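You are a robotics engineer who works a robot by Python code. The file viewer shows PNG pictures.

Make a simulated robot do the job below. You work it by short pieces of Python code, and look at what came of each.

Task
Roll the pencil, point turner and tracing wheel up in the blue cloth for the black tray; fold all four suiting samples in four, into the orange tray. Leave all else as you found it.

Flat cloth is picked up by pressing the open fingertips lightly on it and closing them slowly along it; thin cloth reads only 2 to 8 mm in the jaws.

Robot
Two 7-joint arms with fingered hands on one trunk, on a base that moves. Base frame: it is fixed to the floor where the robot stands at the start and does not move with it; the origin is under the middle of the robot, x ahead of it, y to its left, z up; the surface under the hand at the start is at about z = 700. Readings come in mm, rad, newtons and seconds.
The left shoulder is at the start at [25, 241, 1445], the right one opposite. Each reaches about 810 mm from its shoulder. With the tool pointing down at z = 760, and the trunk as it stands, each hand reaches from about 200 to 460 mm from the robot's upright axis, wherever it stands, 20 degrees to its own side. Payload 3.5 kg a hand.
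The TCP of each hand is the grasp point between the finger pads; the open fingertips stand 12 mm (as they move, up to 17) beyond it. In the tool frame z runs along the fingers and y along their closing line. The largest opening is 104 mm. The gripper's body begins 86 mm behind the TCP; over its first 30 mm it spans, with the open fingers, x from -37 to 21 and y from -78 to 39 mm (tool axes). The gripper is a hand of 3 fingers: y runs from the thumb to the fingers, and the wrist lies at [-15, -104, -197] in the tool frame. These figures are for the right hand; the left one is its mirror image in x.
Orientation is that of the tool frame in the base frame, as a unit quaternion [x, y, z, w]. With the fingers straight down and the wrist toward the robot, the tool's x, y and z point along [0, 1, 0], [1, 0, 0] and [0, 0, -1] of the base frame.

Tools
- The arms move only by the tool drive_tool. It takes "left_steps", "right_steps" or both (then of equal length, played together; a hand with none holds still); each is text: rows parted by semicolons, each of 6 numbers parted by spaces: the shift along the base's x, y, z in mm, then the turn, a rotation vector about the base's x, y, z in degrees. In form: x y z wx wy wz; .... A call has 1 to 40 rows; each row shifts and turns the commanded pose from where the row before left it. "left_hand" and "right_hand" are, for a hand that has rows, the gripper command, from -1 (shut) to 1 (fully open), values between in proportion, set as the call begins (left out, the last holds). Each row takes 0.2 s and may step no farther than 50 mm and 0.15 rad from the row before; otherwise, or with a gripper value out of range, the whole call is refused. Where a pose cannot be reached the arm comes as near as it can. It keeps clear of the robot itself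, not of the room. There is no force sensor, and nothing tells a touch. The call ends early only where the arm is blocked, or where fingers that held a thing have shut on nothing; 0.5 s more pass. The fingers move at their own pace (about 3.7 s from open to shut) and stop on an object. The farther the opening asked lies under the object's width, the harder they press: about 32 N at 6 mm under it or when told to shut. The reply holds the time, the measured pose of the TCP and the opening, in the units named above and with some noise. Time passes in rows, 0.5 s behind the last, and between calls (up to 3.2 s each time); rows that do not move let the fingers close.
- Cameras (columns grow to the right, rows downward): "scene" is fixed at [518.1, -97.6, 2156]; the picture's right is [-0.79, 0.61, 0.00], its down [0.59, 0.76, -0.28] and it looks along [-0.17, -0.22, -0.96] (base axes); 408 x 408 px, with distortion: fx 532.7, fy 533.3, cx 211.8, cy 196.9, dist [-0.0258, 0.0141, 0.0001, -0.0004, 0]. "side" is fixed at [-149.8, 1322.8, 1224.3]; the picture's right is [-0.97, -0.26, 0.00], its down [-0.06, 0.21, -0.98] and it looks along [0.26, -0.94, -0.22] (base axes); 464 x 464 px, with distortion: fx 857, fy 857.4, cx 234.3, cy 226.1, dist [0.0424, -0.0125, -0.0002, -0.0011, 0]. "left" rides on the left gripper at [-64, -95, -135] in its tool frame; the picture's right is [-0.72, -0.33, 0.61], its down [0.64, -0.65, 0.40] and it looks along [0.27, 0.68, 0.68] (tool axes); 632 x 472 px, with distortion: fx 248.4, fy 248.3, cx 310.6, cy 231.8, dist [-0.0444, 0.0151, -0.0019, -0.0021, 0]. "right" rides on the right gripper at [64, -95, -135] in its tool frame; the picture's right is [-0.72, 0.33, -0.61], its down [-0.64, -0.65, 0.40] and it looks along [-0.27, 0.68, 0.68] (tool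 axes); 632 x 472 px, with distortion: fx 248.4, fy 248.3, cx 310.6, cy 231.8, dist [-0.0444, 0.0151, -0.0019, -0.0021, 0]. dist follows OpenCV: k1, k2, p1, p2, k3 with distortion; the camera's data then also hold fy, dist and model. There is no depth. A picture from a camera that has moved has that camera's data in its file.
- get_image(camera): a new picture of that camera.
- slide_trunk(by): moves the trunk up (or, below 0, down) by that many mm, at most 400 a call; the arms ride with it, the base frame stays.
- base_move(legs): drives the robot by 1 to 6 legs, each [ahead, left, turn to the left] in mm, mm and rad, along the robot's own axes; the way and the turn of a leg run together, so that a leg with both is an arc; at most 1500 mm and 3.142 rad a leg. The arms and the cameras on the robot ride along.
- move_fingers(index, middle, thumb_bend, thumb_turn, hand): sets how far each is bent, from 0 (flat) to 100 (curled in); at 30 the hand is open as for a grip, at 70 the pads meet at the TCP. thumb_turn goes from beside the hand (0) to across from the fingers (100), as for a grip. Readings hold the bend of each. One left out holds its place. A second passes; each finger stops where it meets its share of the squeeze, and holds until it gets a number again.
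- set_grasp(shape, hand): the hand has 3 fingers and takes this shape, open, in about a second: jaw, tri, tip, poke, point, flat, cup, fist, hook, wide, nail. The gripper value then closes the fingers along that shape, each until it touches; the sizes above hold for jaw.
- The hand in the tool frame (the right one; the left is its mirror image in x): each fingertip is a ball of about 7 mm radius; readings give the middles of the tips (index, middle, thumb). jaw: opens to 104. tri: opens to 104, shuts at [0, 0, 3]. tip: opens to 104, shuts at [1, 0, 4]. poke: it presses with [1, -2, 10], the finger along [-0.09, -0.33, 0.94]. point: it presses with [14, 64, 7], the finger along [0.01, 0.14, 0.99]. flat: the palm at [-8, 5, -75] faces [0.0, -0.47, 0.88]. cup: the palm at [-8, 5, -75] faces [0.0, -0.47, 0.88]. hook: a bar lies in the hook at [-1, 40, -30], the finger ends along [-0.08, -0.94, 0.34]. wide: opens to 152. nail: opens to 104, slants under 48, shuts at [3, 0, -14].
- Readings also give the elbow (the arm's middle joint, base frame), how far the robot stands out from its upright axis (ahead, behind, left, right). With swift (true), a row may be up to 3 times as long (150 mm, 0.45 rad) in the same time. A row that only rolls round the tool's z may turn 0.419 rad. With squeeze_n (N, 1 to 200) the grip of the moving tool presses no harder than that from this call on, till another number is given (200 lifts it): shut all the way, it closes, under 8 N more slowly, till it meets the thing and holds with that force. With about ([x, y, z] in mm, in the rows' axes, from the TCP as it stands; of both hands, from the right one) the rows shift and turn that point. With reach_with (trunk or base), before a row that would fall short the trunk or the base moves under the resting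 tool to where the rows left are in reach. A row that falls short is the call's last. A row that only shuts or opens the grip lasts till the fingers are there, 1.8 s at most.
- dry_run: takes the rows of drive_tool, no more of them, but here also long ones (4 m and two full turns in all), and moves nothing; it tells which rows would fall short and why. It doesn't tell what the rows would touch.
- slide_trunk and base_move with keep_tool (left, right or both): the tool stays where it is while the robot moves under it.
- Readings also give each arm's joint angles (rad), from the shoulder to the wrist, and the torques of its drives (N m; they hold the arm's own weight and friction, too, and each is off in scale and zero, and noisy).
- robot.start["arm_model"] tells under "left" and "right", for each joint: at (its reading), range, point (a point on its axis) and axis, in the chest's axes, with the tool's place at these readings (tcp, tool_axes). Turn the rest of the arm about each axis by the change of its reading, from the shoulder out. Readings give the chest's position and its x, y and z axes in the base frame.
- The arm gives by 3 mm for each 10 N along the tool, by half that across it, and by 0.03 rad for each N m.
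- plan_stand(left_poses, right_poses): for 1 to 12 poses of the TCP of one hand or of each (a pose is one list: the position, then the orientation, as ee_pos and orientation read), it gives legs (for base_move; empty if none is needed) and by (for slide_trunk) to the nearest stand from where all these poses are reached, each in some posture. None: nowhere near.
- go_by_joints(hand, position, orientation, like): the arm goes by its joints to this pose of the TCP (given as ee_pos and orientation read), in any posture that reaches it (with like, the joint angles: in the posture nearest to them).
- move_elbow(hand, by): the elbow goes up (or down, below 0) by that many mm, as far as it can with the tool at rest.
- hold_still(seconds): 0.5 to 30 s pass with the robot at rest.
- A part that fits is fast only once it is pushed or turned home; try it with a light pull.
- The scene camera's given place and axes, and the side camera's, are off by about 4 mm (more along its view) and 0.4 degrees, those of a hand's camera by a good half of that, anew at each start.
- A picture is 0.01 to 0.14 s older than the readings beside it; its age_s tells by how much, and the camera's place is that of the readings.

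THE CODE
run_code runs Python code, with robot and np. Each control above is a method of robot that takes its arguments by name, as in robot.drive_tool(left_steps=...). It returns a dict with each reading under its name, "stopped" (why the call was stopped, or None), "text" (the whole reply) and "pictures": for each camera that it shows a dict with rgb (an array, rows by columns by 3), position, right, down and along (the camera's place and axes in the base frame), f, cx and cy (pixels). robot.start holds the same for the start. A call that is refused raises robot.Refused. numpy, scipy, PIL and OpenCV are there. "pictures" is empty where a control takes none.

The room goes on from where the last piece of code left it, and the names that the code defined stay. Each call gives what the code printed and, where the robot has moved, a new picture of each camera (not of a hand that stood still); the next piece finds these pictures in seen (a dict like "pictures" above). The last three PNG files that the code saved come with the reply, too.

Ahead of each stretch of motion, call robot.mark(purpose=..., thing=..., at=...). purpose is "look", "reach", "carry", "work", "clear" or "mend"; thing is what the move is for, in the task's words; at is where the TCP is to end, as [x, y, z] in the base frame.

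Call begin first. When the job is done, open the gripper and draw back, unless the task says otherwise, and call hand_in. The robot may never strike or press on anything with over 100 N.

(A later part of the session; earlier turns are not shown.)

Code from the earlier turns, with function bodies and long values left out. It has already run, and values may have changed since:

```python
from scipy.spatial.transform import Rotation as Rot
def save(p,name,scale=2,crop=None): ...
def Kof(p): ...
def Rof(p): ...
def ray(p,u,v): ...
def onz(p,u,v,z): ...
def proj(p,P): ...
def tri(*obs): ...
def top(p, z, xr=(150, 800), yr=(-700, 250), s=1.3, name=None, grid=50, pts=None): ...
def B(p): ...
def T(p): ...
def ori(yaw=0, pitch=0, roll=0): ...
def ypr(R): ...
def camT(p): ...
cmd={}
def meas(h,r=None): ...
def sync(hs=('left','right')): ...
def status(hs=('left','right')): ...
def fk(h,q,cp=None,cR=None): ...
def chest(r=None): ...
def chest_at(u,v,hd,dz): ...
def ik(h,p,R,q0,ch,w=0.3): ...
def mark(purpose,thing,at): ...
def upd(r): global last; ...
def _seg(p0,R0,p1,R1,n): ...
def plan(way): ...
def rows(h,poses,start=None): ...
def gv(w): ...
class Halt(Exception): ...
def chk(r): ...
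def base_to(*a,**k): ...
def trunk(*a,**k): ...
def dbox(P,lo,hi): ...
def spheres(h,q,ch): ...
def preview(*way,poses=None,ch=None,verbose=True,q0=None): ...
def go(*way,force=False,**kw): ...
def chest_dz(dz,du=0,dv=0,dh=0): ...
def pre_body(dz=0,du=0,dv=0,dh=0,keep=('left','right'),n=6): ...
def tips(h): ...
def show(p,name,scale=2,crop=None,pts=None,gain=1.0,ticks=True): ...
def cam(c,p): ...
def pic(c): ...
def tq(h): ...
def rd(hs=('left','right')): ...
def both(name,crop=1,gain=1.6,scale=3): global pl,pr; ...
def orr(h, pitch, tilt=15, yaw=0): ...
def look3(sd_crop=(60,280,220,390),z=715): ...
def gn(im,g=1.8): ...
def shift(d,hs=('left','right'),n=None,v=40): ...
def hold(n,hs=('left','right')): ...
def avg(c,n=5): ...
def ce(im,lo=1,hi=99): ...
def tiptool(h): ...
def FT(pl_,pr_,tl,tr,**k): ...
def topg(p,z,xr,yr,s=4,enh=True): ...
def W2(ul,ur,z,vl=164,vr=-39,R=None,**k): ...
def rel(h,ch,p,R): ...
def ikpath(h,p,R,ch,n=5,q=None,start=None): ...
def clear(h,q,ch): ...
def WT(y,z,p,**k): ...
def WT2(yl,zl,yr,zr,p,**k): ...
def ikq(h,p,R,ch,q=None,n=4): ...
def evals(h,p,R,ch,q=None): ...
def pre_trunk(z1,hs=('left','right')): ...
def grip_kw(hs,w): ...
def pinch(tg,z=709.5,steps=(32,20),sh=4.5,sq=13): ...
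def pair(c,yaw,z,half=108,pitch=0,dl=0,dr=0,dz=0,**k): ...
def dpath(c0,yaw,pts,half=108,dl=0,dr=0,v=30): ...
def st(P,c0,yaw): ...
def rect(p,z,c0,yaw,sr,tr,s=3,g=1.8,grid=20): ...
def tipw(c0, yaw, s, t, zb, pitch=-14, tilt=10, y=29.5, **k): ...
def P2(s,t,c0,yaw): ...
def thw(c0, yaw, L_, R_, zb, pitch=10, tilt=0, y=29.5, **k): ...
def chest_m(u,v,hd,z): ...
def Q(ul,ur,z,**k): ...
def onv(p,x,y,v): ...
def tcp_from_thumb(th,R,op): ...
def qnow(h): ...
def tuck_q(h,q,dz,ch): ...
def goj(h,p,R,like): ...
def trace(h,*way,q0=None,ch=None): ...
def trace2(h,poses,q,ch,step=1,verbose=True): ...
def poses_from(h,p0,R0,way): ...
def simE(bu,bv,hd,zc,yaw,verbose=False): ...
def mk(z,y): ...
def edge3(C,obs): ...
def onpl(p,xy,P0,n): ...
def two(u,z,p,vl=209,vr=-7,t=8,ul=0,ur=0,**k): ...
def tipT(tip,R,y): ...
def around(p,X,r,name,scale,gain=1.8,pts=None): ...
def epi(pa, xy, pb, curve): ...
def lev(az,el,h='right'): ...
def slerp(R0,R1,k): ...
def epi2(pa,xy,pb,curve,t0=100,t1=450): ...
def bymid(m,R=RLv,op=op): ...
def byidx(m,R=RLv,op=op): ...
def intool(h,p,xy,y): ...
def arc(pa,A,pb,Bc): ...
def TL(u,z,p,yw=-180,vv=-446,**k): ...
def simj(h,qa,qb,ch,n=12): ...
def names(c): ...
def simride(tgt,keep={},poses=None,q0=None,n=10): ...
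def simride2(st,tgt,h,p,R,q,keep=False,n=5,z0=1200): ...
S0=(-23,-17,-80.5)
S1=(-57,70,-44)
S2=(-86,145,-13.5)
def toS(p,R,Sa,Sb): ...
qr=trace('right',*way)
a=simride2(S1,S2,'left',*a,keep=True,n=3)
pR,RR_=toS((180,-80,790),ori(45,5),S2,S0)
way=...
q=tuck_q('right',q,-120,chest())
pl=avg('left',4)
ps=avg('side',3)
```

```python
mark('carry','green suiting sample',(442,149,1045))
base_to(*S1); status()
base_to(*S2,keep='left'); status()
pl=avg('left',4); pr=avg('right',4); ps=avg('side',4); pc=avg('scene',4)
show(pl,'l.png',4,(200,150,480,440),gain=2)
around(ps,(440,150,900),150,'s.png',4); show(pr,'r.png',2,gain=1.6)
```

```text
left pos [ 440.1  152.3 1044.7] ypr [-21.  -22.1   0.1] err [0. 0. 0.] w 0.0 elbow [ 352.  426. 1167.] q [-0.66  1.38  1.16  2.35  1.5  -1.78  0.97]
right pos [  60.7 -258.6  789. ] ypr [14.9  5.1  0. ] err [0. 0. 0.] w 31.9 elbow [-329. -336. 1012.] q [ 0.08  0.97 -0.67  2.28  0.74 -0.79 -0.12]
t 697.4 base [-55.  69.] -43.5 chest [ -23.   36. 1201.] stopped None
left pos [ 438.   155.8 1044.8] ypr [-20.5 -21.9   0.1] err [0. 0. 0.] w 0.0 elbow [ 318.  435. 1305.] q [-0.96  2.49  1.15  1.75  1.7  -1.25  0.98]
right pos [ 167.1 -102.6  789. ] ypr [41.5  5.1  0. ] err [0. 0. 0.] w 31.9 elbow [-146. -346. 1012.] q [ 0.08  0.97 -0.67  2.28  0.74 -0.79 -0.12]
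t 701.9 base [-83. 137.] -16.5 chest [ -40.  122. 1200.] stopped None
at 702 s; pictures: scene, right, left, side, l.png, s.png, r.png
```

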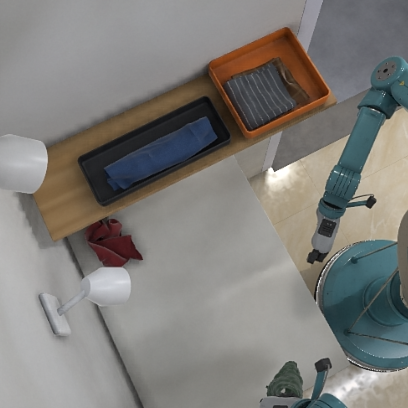

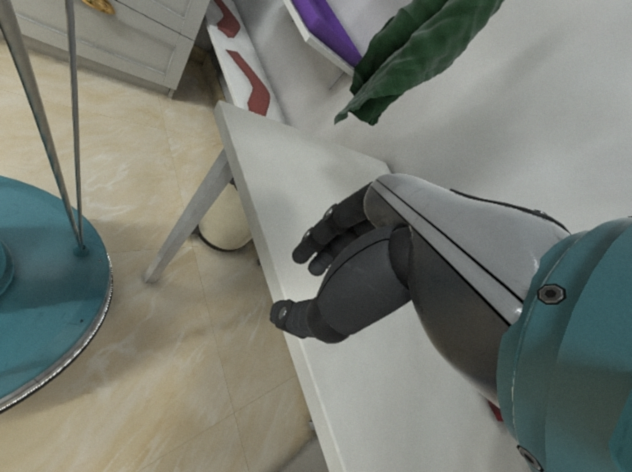

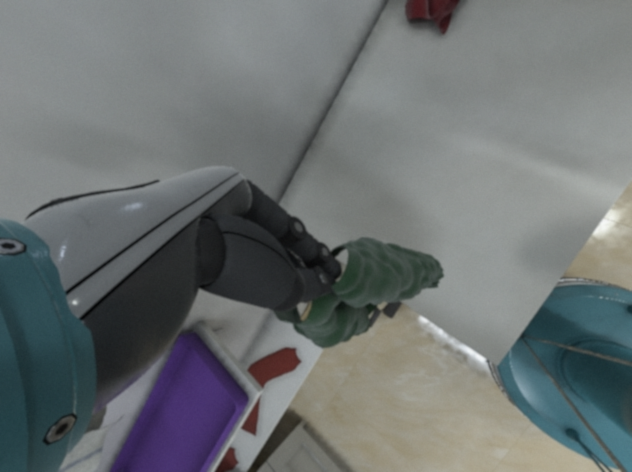

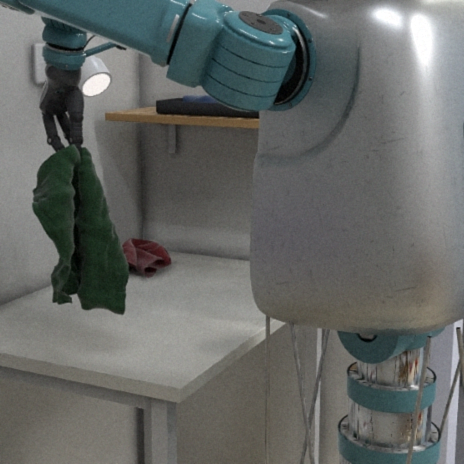

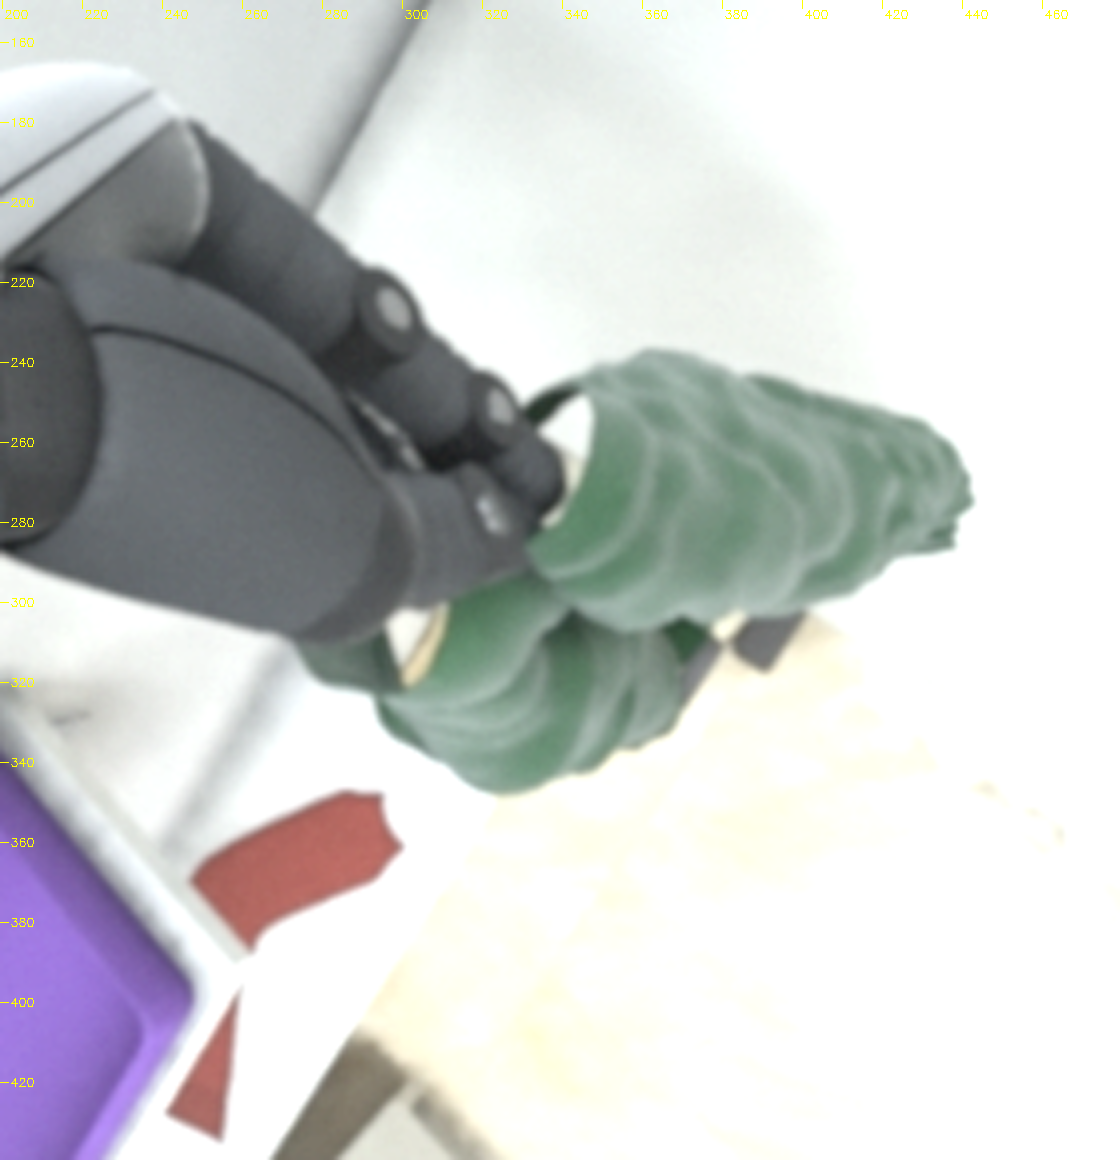

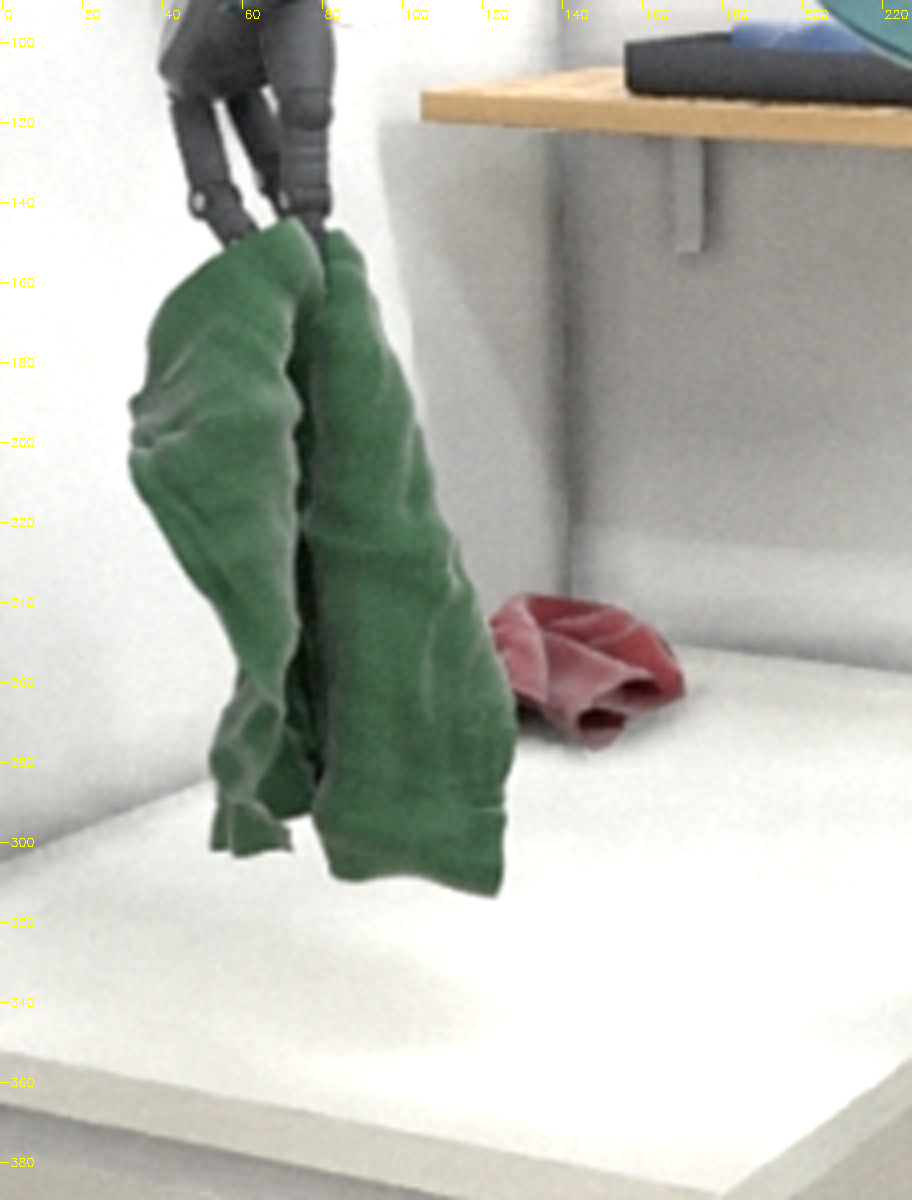

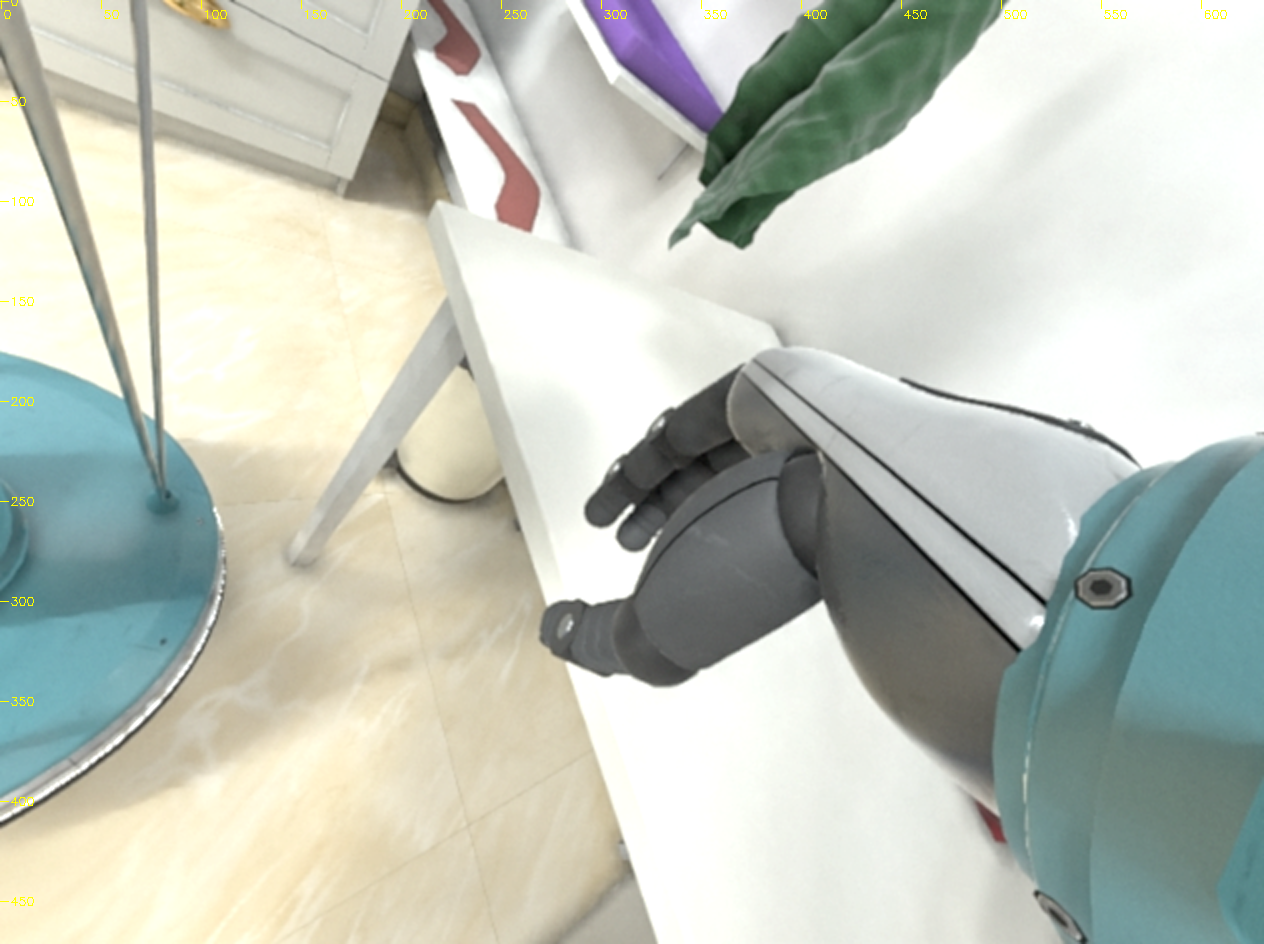

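```python
for yw,P in [(-100,(410,140,1050)),(-110,(390,135,1050)),(-130,(380,130,1050))]:
    way=[dict(left=((425,150,1048),ori(-50,-20)),right=((300,-70,830),slerp(cmd['right'][1],lev(80,-15),0.45))),dict(left=(P,ori(yw,-18)),right=((410,0,900),lev(80,-10)))]
    preview(*way)
trace('right',*way)
q=tuck_q('right',qnow('right'),-70,chest()); trace('right',*way,q0=q)
```

```text
left 13 rows; clearance (253, 'wall', 14, 0) ik err 0.0 end elbow [ 325.  434. 1283.] q [-1.06  2.48  1.29  1.7   2.01 -1.2  -0.5 ] ext 426
right 13 rows; clearance (44, 'shelf', 5, 6) ik err 0.0 end elbow [   4. -249.  943.] q [ 0.53  0.41 -0.71  1.51  1.79 -0.45  0.2 ] ext 462
left 15 rows; clearance (253, 'wall', 14, 0) ik err 0.0 end elbow [ 326.  430. 1284.] q [-1.06  2.49  1.31  1.74  2.05 -1.22 -0.62] ext 418
right 15 rows; clearance (44, 'shelf', 5, 6) ik err 0.0 end elbow [   3. -248.  942.] q [ 0.52  0.4  -0.7   1.51  1.79 -0.45  0.2 ] ext 462
left 17 rows; clearance (253, 'wall', 14, 0) ik err 0.0 end elbow [ 333.  417. 1274.] q [-1.12  2.54  1.38  1.71  2.09 -1.33 -0.94] ext 424
right 17 rows; clearance (44, 'shelf', 5, 6) ik err 0.0 end elbow [   3. -247.  942.] q [ 0.52  0.4  -0.7   1.51  1.78 -0.45  0.2 ] ext 462
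[189. -97. 796.] [-132. -343. 1004.] (56, 'shelf', 8) [ 0.15  0.93 -0.66  2.22  0.88 -0.79 -0.11]
[211. -92. 803.] [-117. -338.  996.] (51, 'shelf', 8) [ 0.22  0.89 -0.65  2.15  0.99 -0.79 -0.11]
[234. -86. 810.] [-101. -333.  989.] (48, 'shelf', 7) [ 0.27  0.84 -0.66  2.07  1.09 -0.78 -0.1 ]
[256. -81. 816.] [ -86. -327.  983.] (45, 'shelf', 7) [ 0.33  0.8  -0.66  1.99  1.19 -0.77 -0.08]
[278. -75. 823.] [ -71. -321.  977.] (46, 'shelf', 7) [ 0.38  0.75 -0.66  1.91  1.27 -0.76 -0.07]
[300. -70. 830.] [ -56. -314.  972.] (45, 'shelf', 5) [ 0.42  0.7  -0.67  1.83  1.35 -0.75 -0.05]
[310. -64. 836.] [ -50. -309.  970.] (44, 'shelf', 5) [ 0.44  0.68 -0.67  1.8   1.4  -0.73 -0.03]
[320. -57. 843.] [ -44. -304.  967.] (44, 'shelf', 5) [ 0.45  0.65 -0.67  1.76  1.45 -0.71 -0.01]
[330. -51. 849.] [ -38. -299.  964.] (44, 'shelf', 5) [ 0.46  0.63 -0.67  1.73  1.49 -0.69  0.01]
[340. -45. 855.] [ -33. -294.  961.] (46, 'shelf', 5) [ 0.47  0.6  -0.67  1.7   1.53 -0.67  0.03]
[350. -38. 862.] [ -27. -288.  958.] (48, 'shelf', 5) [ 0.48  0.57 -0.67  1.67  1.57 -0.64  0.06]
[360. -32. 868.] [ -22. -282.  955.] (51, 'shelf', 5) [ 0.49  0.55 -0.67  1.64  1.61 -0.62  0.08]
[370. -25. 875.] [ -17. -276.  952.] (54, 'shelf', 5) [ 0.5   0.52 -0.68  1.61  1.65 -0.59  0.1 ]
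[380. -19. 881.] [ -12. -269.  949.] (59, 'shelf', 5) [ 0.5   0.49 -0.68  1.59  1.68 -0.56  0.13]
[390. -13. 887.] [  -7. -262.  947.] (63, 'shelf', 5) [ 0.51  0.46 -0.69  1.56  1.71 -0.53  0.15]
[400.  -6. 894.] [  -2. -255.  944.] (69, 'shelf', 5) [ 0.51  0.43 -0.69  1.54  1.75 -0.49  0.18]
[410.   0. 900.] [   3. -247.  942.] (75, 'shelf', 5) [ 0.52  0.4  -0.7   1.51  1.78 -0.45  0.2 ]
[189. -97. 796.] [-164. -246.  935.] (106, 'shelf', 11) [-0.1   0.54 -0.23  2.22  0.88 -1.15 -0.47]
[211. -92. 803.] [-143. -247.  930.] (100, 'shelf', 11) [-0.02  0.51 -0.24  2.15  0.95 -1.16 -0.41]
[234. -86. 810.] [-122. -246.  927.] (95, 'shelf', 11) [ 0.06  0.49 -0.25  2.07  1.02 -1.15 -0.34]
[256. -81. 816.] [-103. -245.  925.] (92, 'shelf', 11) [ 0.13  0.47 -0.27  1.99  1.08 -1.13 -0.29]
[278. -75. 823.] [ -84. -243.  924.] (90, 'shelf', 11) [ 0.19  0.45 -0.28  1.91  1.14 -1.1  -0.23]
[300. -70. 830.] [ -67. -241.  923.] (91, 'shelf', 11) [ 0.25  0.42 -0.3   1.83  1.19 -1.08 -0.18]
[310. -64. 836.] [ -60. -238.  923.] (93, 'shelf', 11) [ 0.27  0.4  -0.3   1.8   1.22 -1.05 -0.14]
[320. -57. 843.] [ -53. -235.  922.] (96, 'shelf', 11) [ 0.29  0.39 -0.31  1.76  1.26 -1.03 -0.1 ]
[330. -51. 849.] [ -47. -232.  922.] (99, 'shelf', 11) [ 0.3   0.37 -0.32  1.73  1.29 -1.   -0.06]
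[340. -45. 855.] [ -41. -228.  921.] (104, 'shelf', 11) [ 0.32  0.35 -0.33  1.7   1.32 -0.97 -0.03]
[350. -38. 862.] [ -36. -225.  921.] (110, 'shelf', 11) [ 0.33  0.34 -0.34  1.67  1.36 -0.93  0.01]
[360. -32. 868.] [ -31. -221.  920.] (116, 'shelf', 11) [ 0.35  0.32 -0.35  1.64  1.39 -0.9   0.05]
[370. -25. 875.] [ -25. -217.  920.] (118, 'shelf', 5) [ 0.36  0.3  -0.36  1.61  1.42 -0.86  0.09]
[380. -19. 881.] [ -21. -213.  920.] (119, 'shelf', 5) [ 0.37  0.29 -0.38  1.59  1.45 -0.82  0.13]
[390. -13. 887.] [ -16. -208.  919.] (122, 'shelf', 5) [ 0.38  0.27 -0.39  1.56  1.48 -0.77  0.16]
[400.  -6. 894.] [ -11. -204.  919.] (124, 'shelf', 5) [ 0.4   0.25 -0.41  1.54  1.51 -0.72  0.2 ]
[410.   0. 900.] [  -6. -199.  919.] (127, 'shelf', 5) [ 0.41  0.23 -0.43  1.51  1.53 -0.67  0.24]
at 702 s; pictures: none, as the robot has not moved
```

```python
mark('reach','corner of the green suiting sample',(410,0,915))
way=[dict(left=((425,150,1048),ori(-50,-20)),right=((290,-45,830),slerp(cmd['right'][1],lev(80,-15),0.45))),dict(left=((410,140,1050),ori(-100,-18)),right=((405,5,915),lev(80,-10)))]
preview(*way)
go(*way,R=26); status()
pl=avg('left',4); pr=avg('right',4); ps=avg('side',4); pc=avg('scene',4)
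show(pl,'l.png',4,(200,150,480,440),gain=2)
around(ps,(410,140,900),150,'s.png',4); show(pr,'r.png',2,gain=1.6)
```

```text
left 13 rows; clearance (253, 'wall', 14, 0) ik err 0.0 end elbow [ 325.  434. 1283.] q [-1.06  2.48  1.29  1.7   2.01 -1.2  -0.5 ] ext 426
right 13 rows; clearance (45, 'shelf', 5, 6) ik err 0.0 end elbow [   1. -255.  946.] q [ 0.53  0.43 -0.72  1.59  1.69 -0.42  0.33] ext 448
left pos [ 409.9  139.7 1050.3] ypr [-1.002e+02 -1.820e+01 -1.000e-01] err [-0.1 -0.3  0.3] w 0.0 elbow [ 323.  430. 1295.] q [-1.01  2.5   1.22  1.7   2.06 -1.16 -0.52]
right pos [404.9   4.8 914.9] ypr [-10.   -0.2  80. ] err [-0.1 -0.2 -0.1] w 28.1 elbow [  -8. -215.  923.] q [ 0.42  0.29 -0.5   1.59  1.5  -0.61  0.36]
t 706.2 base [-83. 137.] -16.5 chest [ -40.  122. 1200.] stopped None
at 707 s; pictures: scene, right, left, side, l.png, s.png, r.png
```

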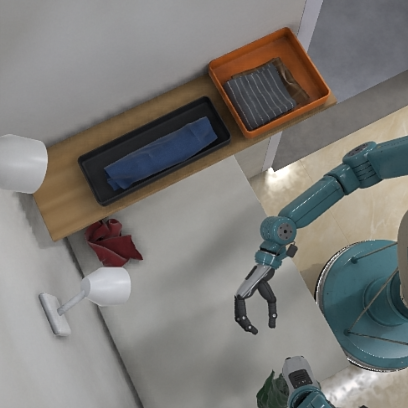

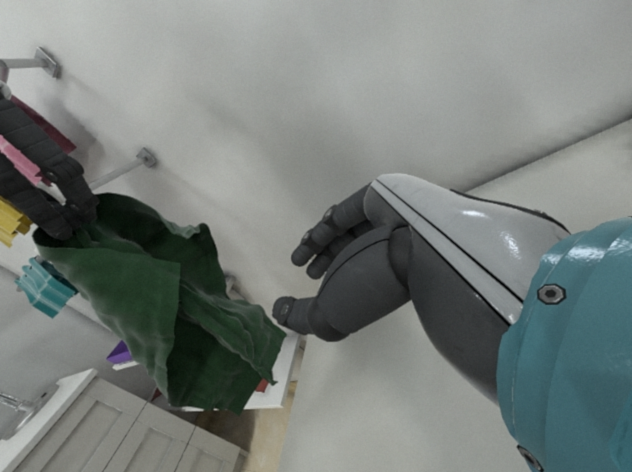

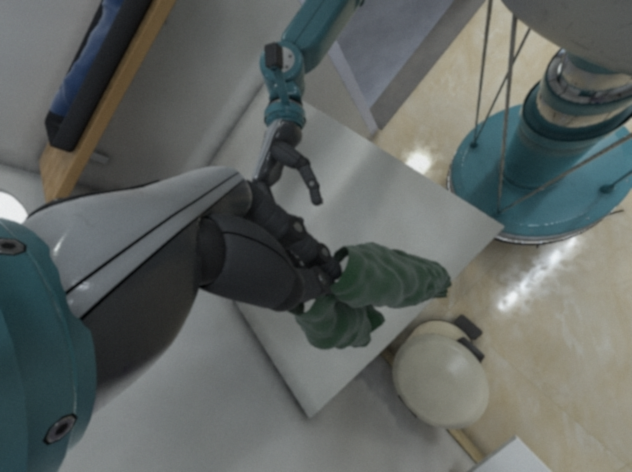

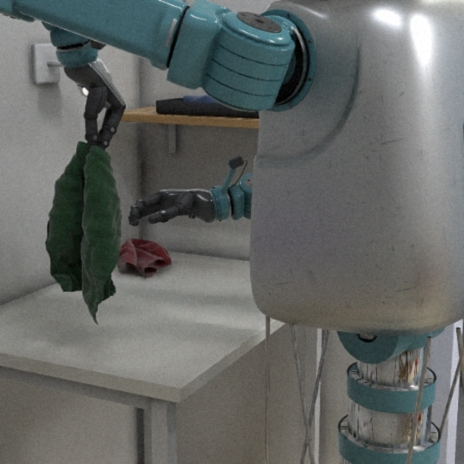

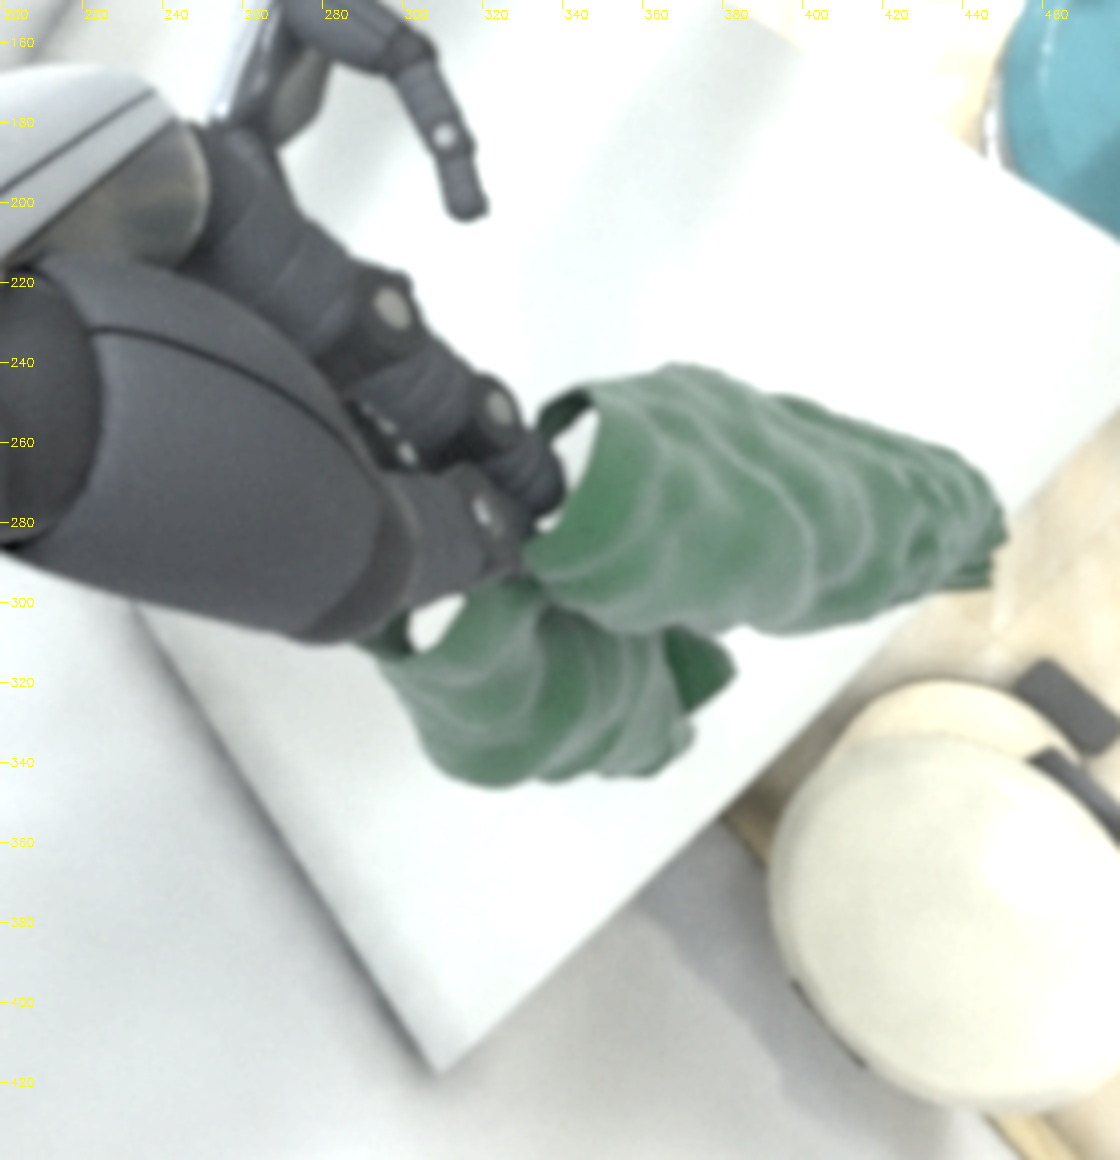

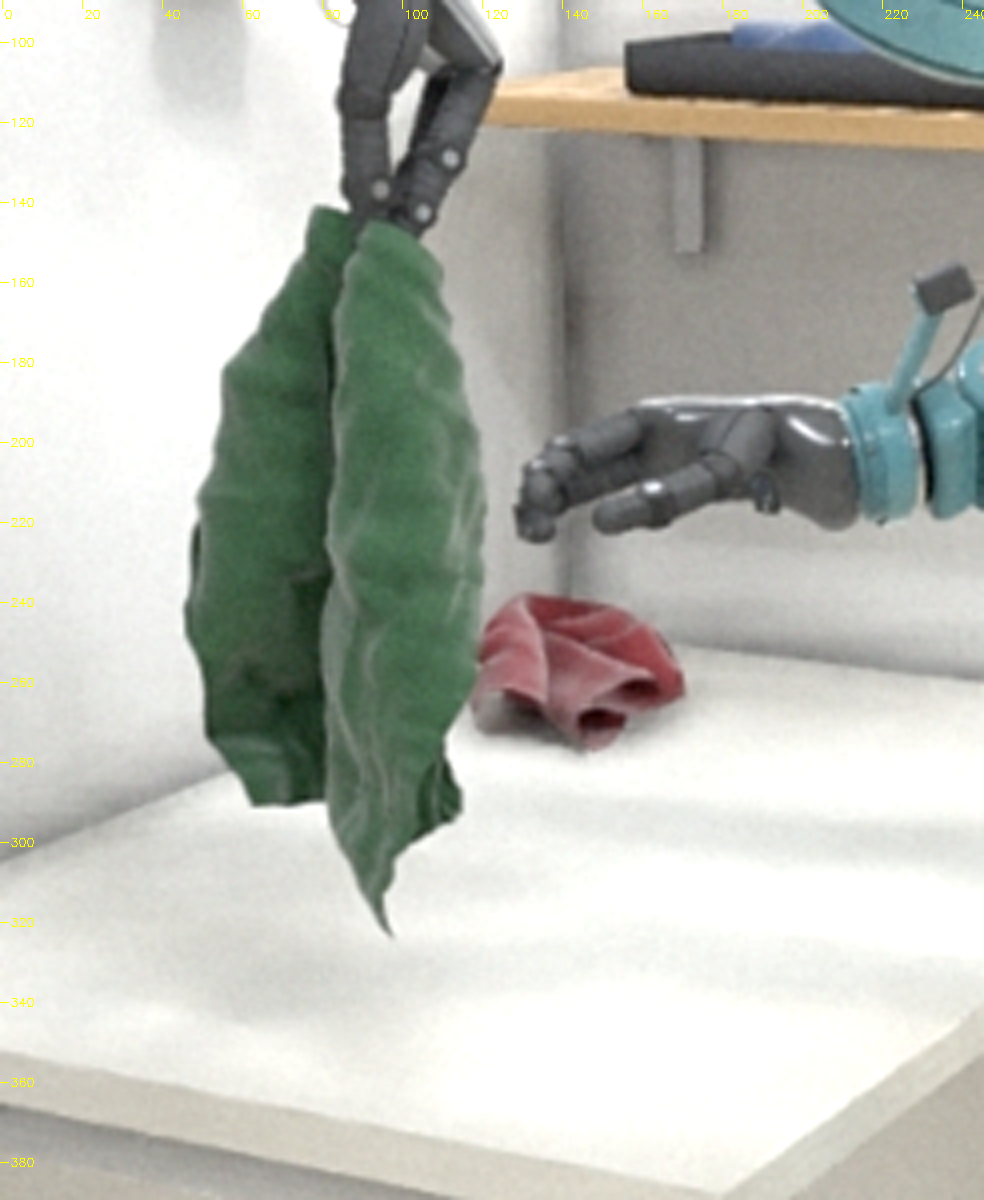

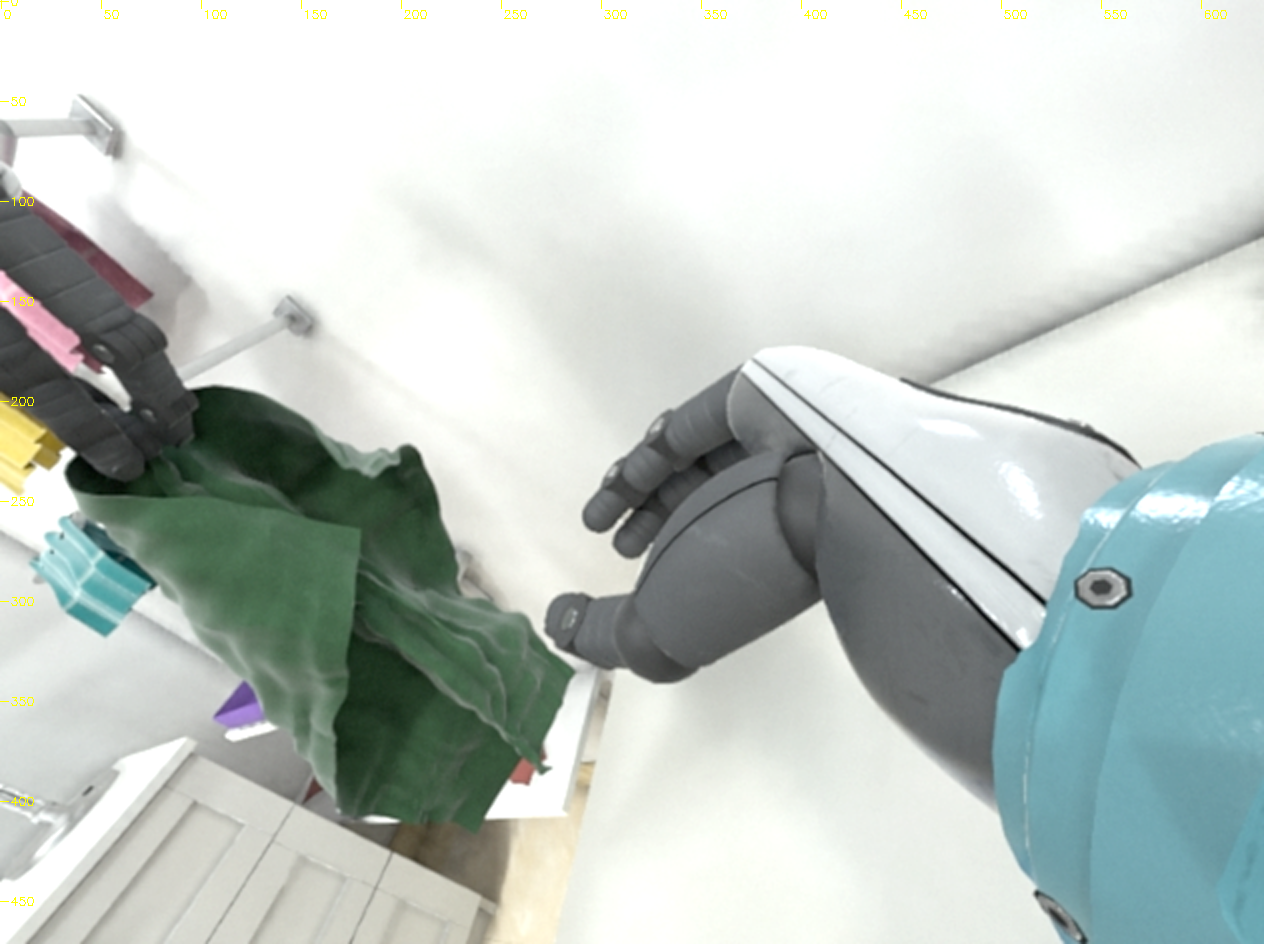

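```python
show(pr,'r.png',5,(20,180,300,420),gain=2.6)
around(pc,(410,140,950),50,'c.png',10,gain=2)
o,d=ray(pr,180,264.5)
for t in (260,280,300,320,340): 
    X=o+t*d; print(t,X.round(),'dist pinch',np.linalg.norm(X-cmd['left'][0]).round(),'left',proj(pl,X).round(),'side',proj(ps,X).round(),'scene',proj(pc,X).round())
pr0=pr;pl0=pl;RL0=cmd['left']
```

```text
260 [428. 120. 962.] dist pinch 92.0 left [[333. 278.]] side [[ 93. 200.]] scene [[280. 382.]]
280 [439. 137. 959.] dist pinch 95.0 left [[339. 297.]] side [[ 82. 203.]] scene [[279. 391.]]
300 [449. 153. 956.] dist pinch 103.0 left [[344. 316.]] side [[ 71. 206.]] scene [[278. 401.]]
320 [460. 170. 953.] dist pinch 113.0 left [[350. 335.]] side [[ 59. 210.]] scene [[278. 411.]]
340 [470. 187. 950.] dist pinch 126.0 left [[355. 355.]] side [[ 48. 213.]] scene [[277. 421.]]
at 707 s; pictures: r.png, c.png
```

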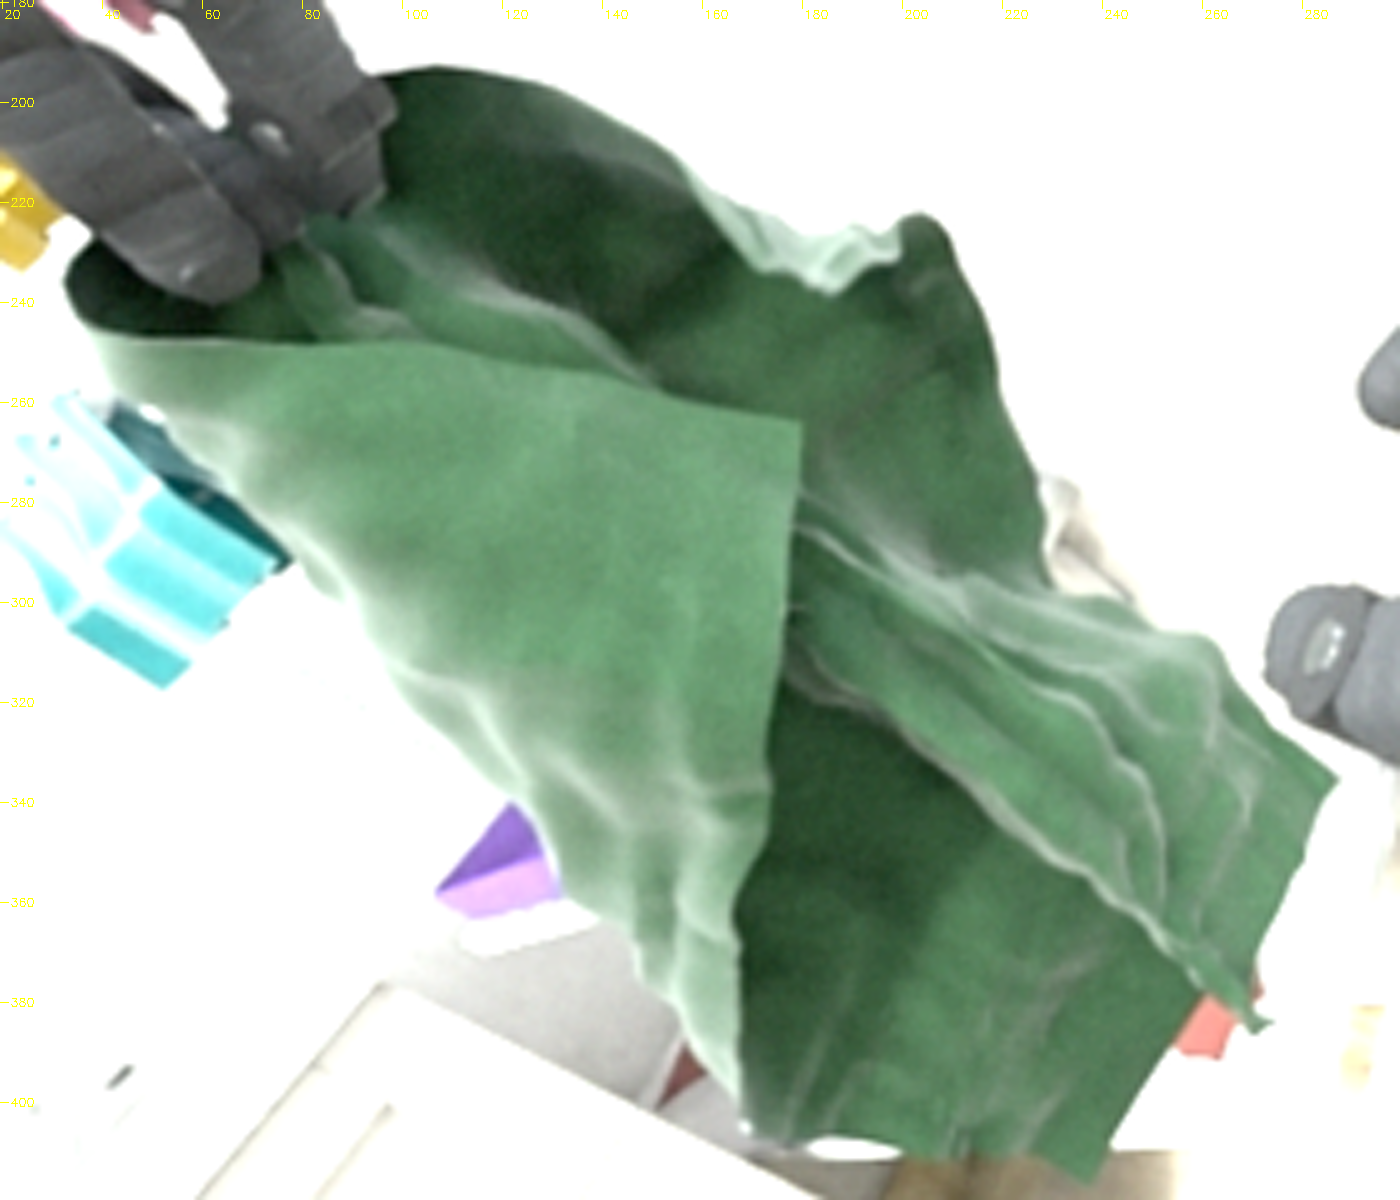

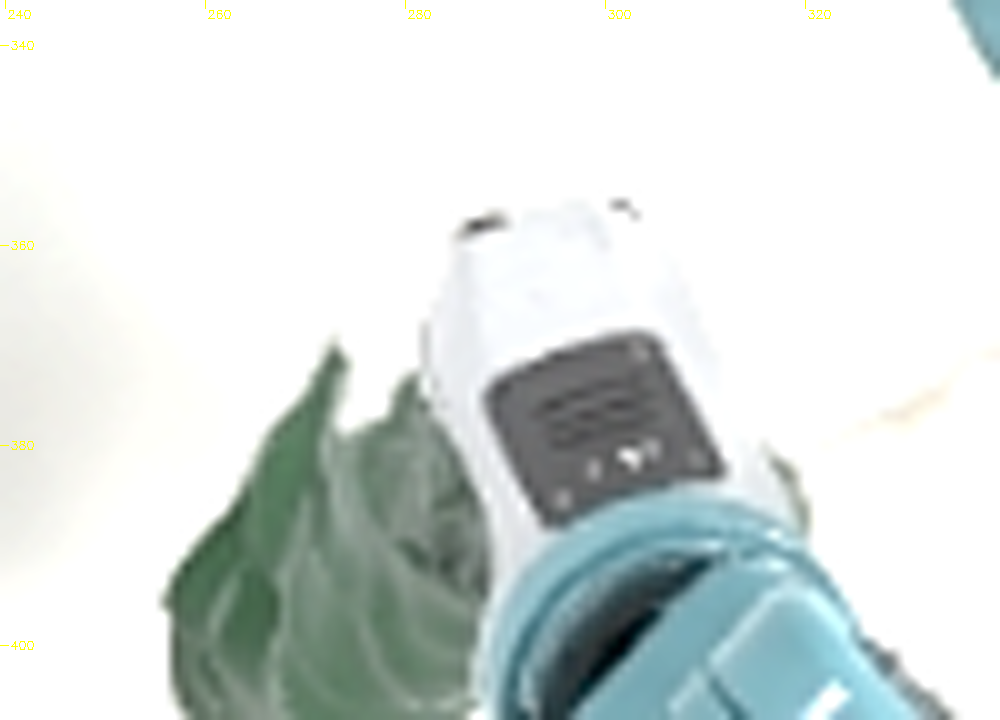

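```python
show(pl,'l.png',10,(310,225,400,310),gain=2.2)
top=[(40,226),(33,236),(38,245),(60,248),(80,248),(100,248),(120,252),(140,256),(160,261),(180,264.5)]
for xy in [(343,272),(347,262),(348.5,253),(346,248),(341,248),(337,251),(334,255)]:
    print(xy,epi2(pl,xy,pr,top,120,330))
for xy in top[3:]:
    o,d=ray(pr,*xy); print(xy,[ (o+t*d).round().tolist() for t in (230,250,270)])
```

```text
(343, 272) (array([ 400.8,  141.8, 1023.1]), 0.1, array([ 86.2, 248. ]))
(347, 262) (array([ 390.9,  141.9, 1032.6]), 0.1, array([ 63.1, 248. ]))
(348.5, 253) (array([ 383.5,  141.6, 1042.6]), 0.1, array([ 39.7, 245.2]))
(346, 248) (array([ 382.4,  137.2, 1041.2]), 0.1, array([ 41.4, 245.5]))
(341, 248) (array([ 383.7,  136.9, 1048. ]), 0.2, array([ 33.8, 237.4]))
(337, 251) (array([ 392.2,  126.5, 1023.2]), 0.2, array([ 82.6, 248. ]))
(334, 255) (array([ 397.7,  124.4, 1017. ]), 0.2, array([ 97.4, 248. ]))
(60, 248) [[378.0, 113.0, 1030.0], [386.0, 132.0, 1032.0], [393.0, 150.0, 1035.0]]
(80, 248) [[385.0, 112.0, 1023.0], [393.0, 130.0, 1025.0], [401.0, 148.0, 1026.0]]
(100, 248) [[392.0, 109.0, 1015.0], [400.0, 127.0, 1016.0], [409.0, 145.0, 1017.0]]
(120, 252) [[397.0, 107.0, 1004.0], [406.0, 125.0, 1004.0], [415.0, 142.0, 1004.0]]
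(140, 256) [[402.0, 104.0, 993.0], [412.0, 121.0, 992.0], [421.0, 139.0, 991.0]]
(160, 261) [[407.0, 100.0, 980.0], [417.0, 117.0, 978.0], [427.0, 134.0, 976.0]]
(180, 264.5) [[412.0, 95.0, 967.0], [423.0, 111.0, 964.0], [433.0, 128.0, 961.0]]
at 707 s; pictures: l.png
```

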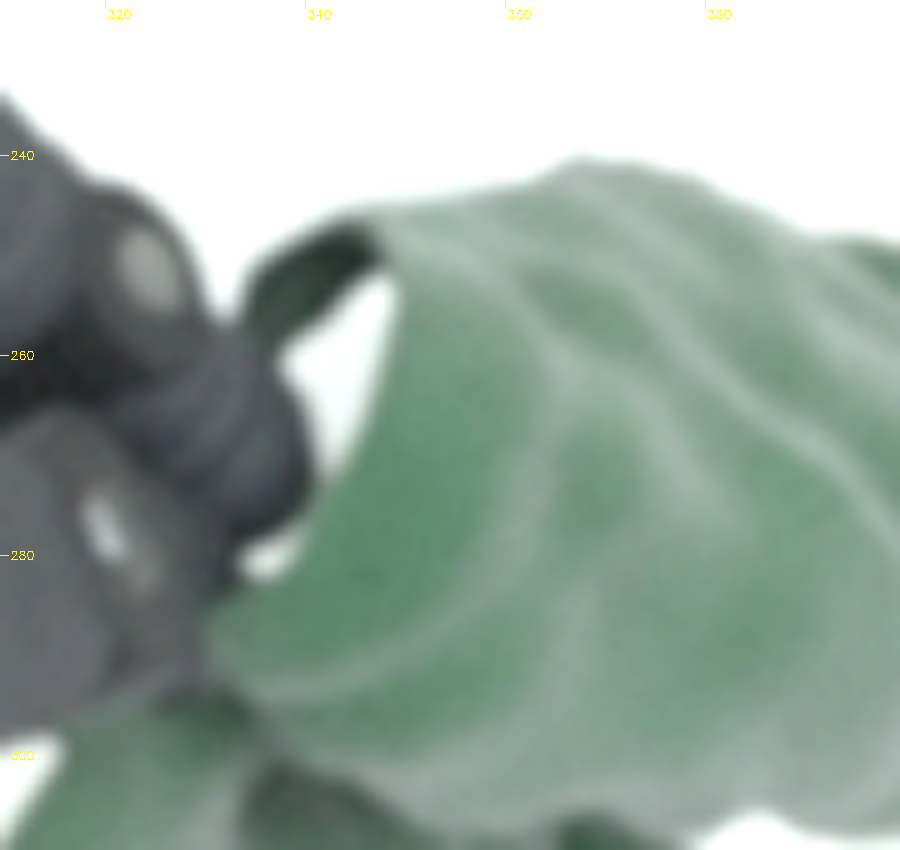

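```python
print(tri((pr,180,264.5),(pc,280.5,386.5)))
for a in [(203,223),(186,238),(199,230),(160,212),(107,193),(287,335),(272,385)]:
    for b in [(273,385),(256,398),(264,392)]:
        X,e=tri((pr,*a),(pc,*b))
        if max(e)<6: print(a,b,X,e,'side',proj(ps,X).round(),'left',proj(pl,X).round())
farR=[(94,195),(107,193),(130,197),(150,207),(160,218),(170,232),(186,238),(199,230),(203,223),(210,228),(218,250),(222,275),(230,297)]
for xy in [(78,142),(76,150),(65,170),(56,182),(54,200),(49,214),(46,240)]:
    print(xy,epi2(ps,xy,pr,farR,1150,1500))
```

```text
(array([432.1, 128.5, 960.9]), [1.4, 1.4])
(203, 223) (256, 398) [488.3 124.6 970.8] [0.2, 0.2] side [[ 62. 193.]] left [[297. 322.]]
(186, 238) (273, 385) [447.4 115.7 975.3] [3.4, 3.4] side [[ 85. 191.]] left [[314. 289.]]
(186, 238) (264, 392) [464.2 124.5 972.7] [4.8, 4.8] side [[ 73. 193.]] left [[310. 306.]]
(199, 230) (256, 398) [485.1 127.6 967.9] [4.3, 4.3] side [[ 62. 195.]] left [[302. 321.]]
(199, 230) (264, 392) [469.9 120.  970.3] [2.6, 2.6] side [[ 72. 193.]] left [[305. 306.]]
(160, 212) (273, 385) [ 449.   112.9 1007.9] [2.5, 2.5] side [[ 84. 171.]] left [[294. 288.]]
(160, 212) (264, 392) [ 465.3  121.3 1007.4] [5.5, 5.5] side [[ 73. 172.]] left [[289. 307.]]
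(287, 335) (264, 392) [458.9 140.5 792.9] [0.1, 0.1] side [[ 75. 300.]] left [[371. 302.]]
(78, 142) (array([ 441. ,  137.8, 1059.6]), 8.7, array([ 94., 195.]))
(76, 150) (array([ 448.1,  134.4, 1045.9]), 0.2, array([111.1, 193.7]))
(65, 170) (array([ 468. ,  139.3, 1012.5]), 0.2, array([153.8, 211.2]))
(56, 182) (array([475.4, 154.8, 994.4]), 0.2, array([165.4, 225.5]))
(54, 200) (array([497.3, 133.9, 959.3]), 0.2, array([210.2, 228.6]))
(49, 214) (array([497.7, 148.4, 938.1]), 0.2, array([216.2, 244.9]))
(46, 240) (array([486.9, 173.1, 900.2]), 0.2, array([222.6, 276.7]))
at 707 s; pictures: none, as the robot has not moved
```

```python
pr=avg('right',8); pc=avg('scene',8)
show(pr,'r.png',10,(130,185,250,300),gain=2.6)
around(pc,(455,130,965),26,'c.png',18,gain=2.4)
```

```text
at 708 s; pictures: r.png, c.png
```

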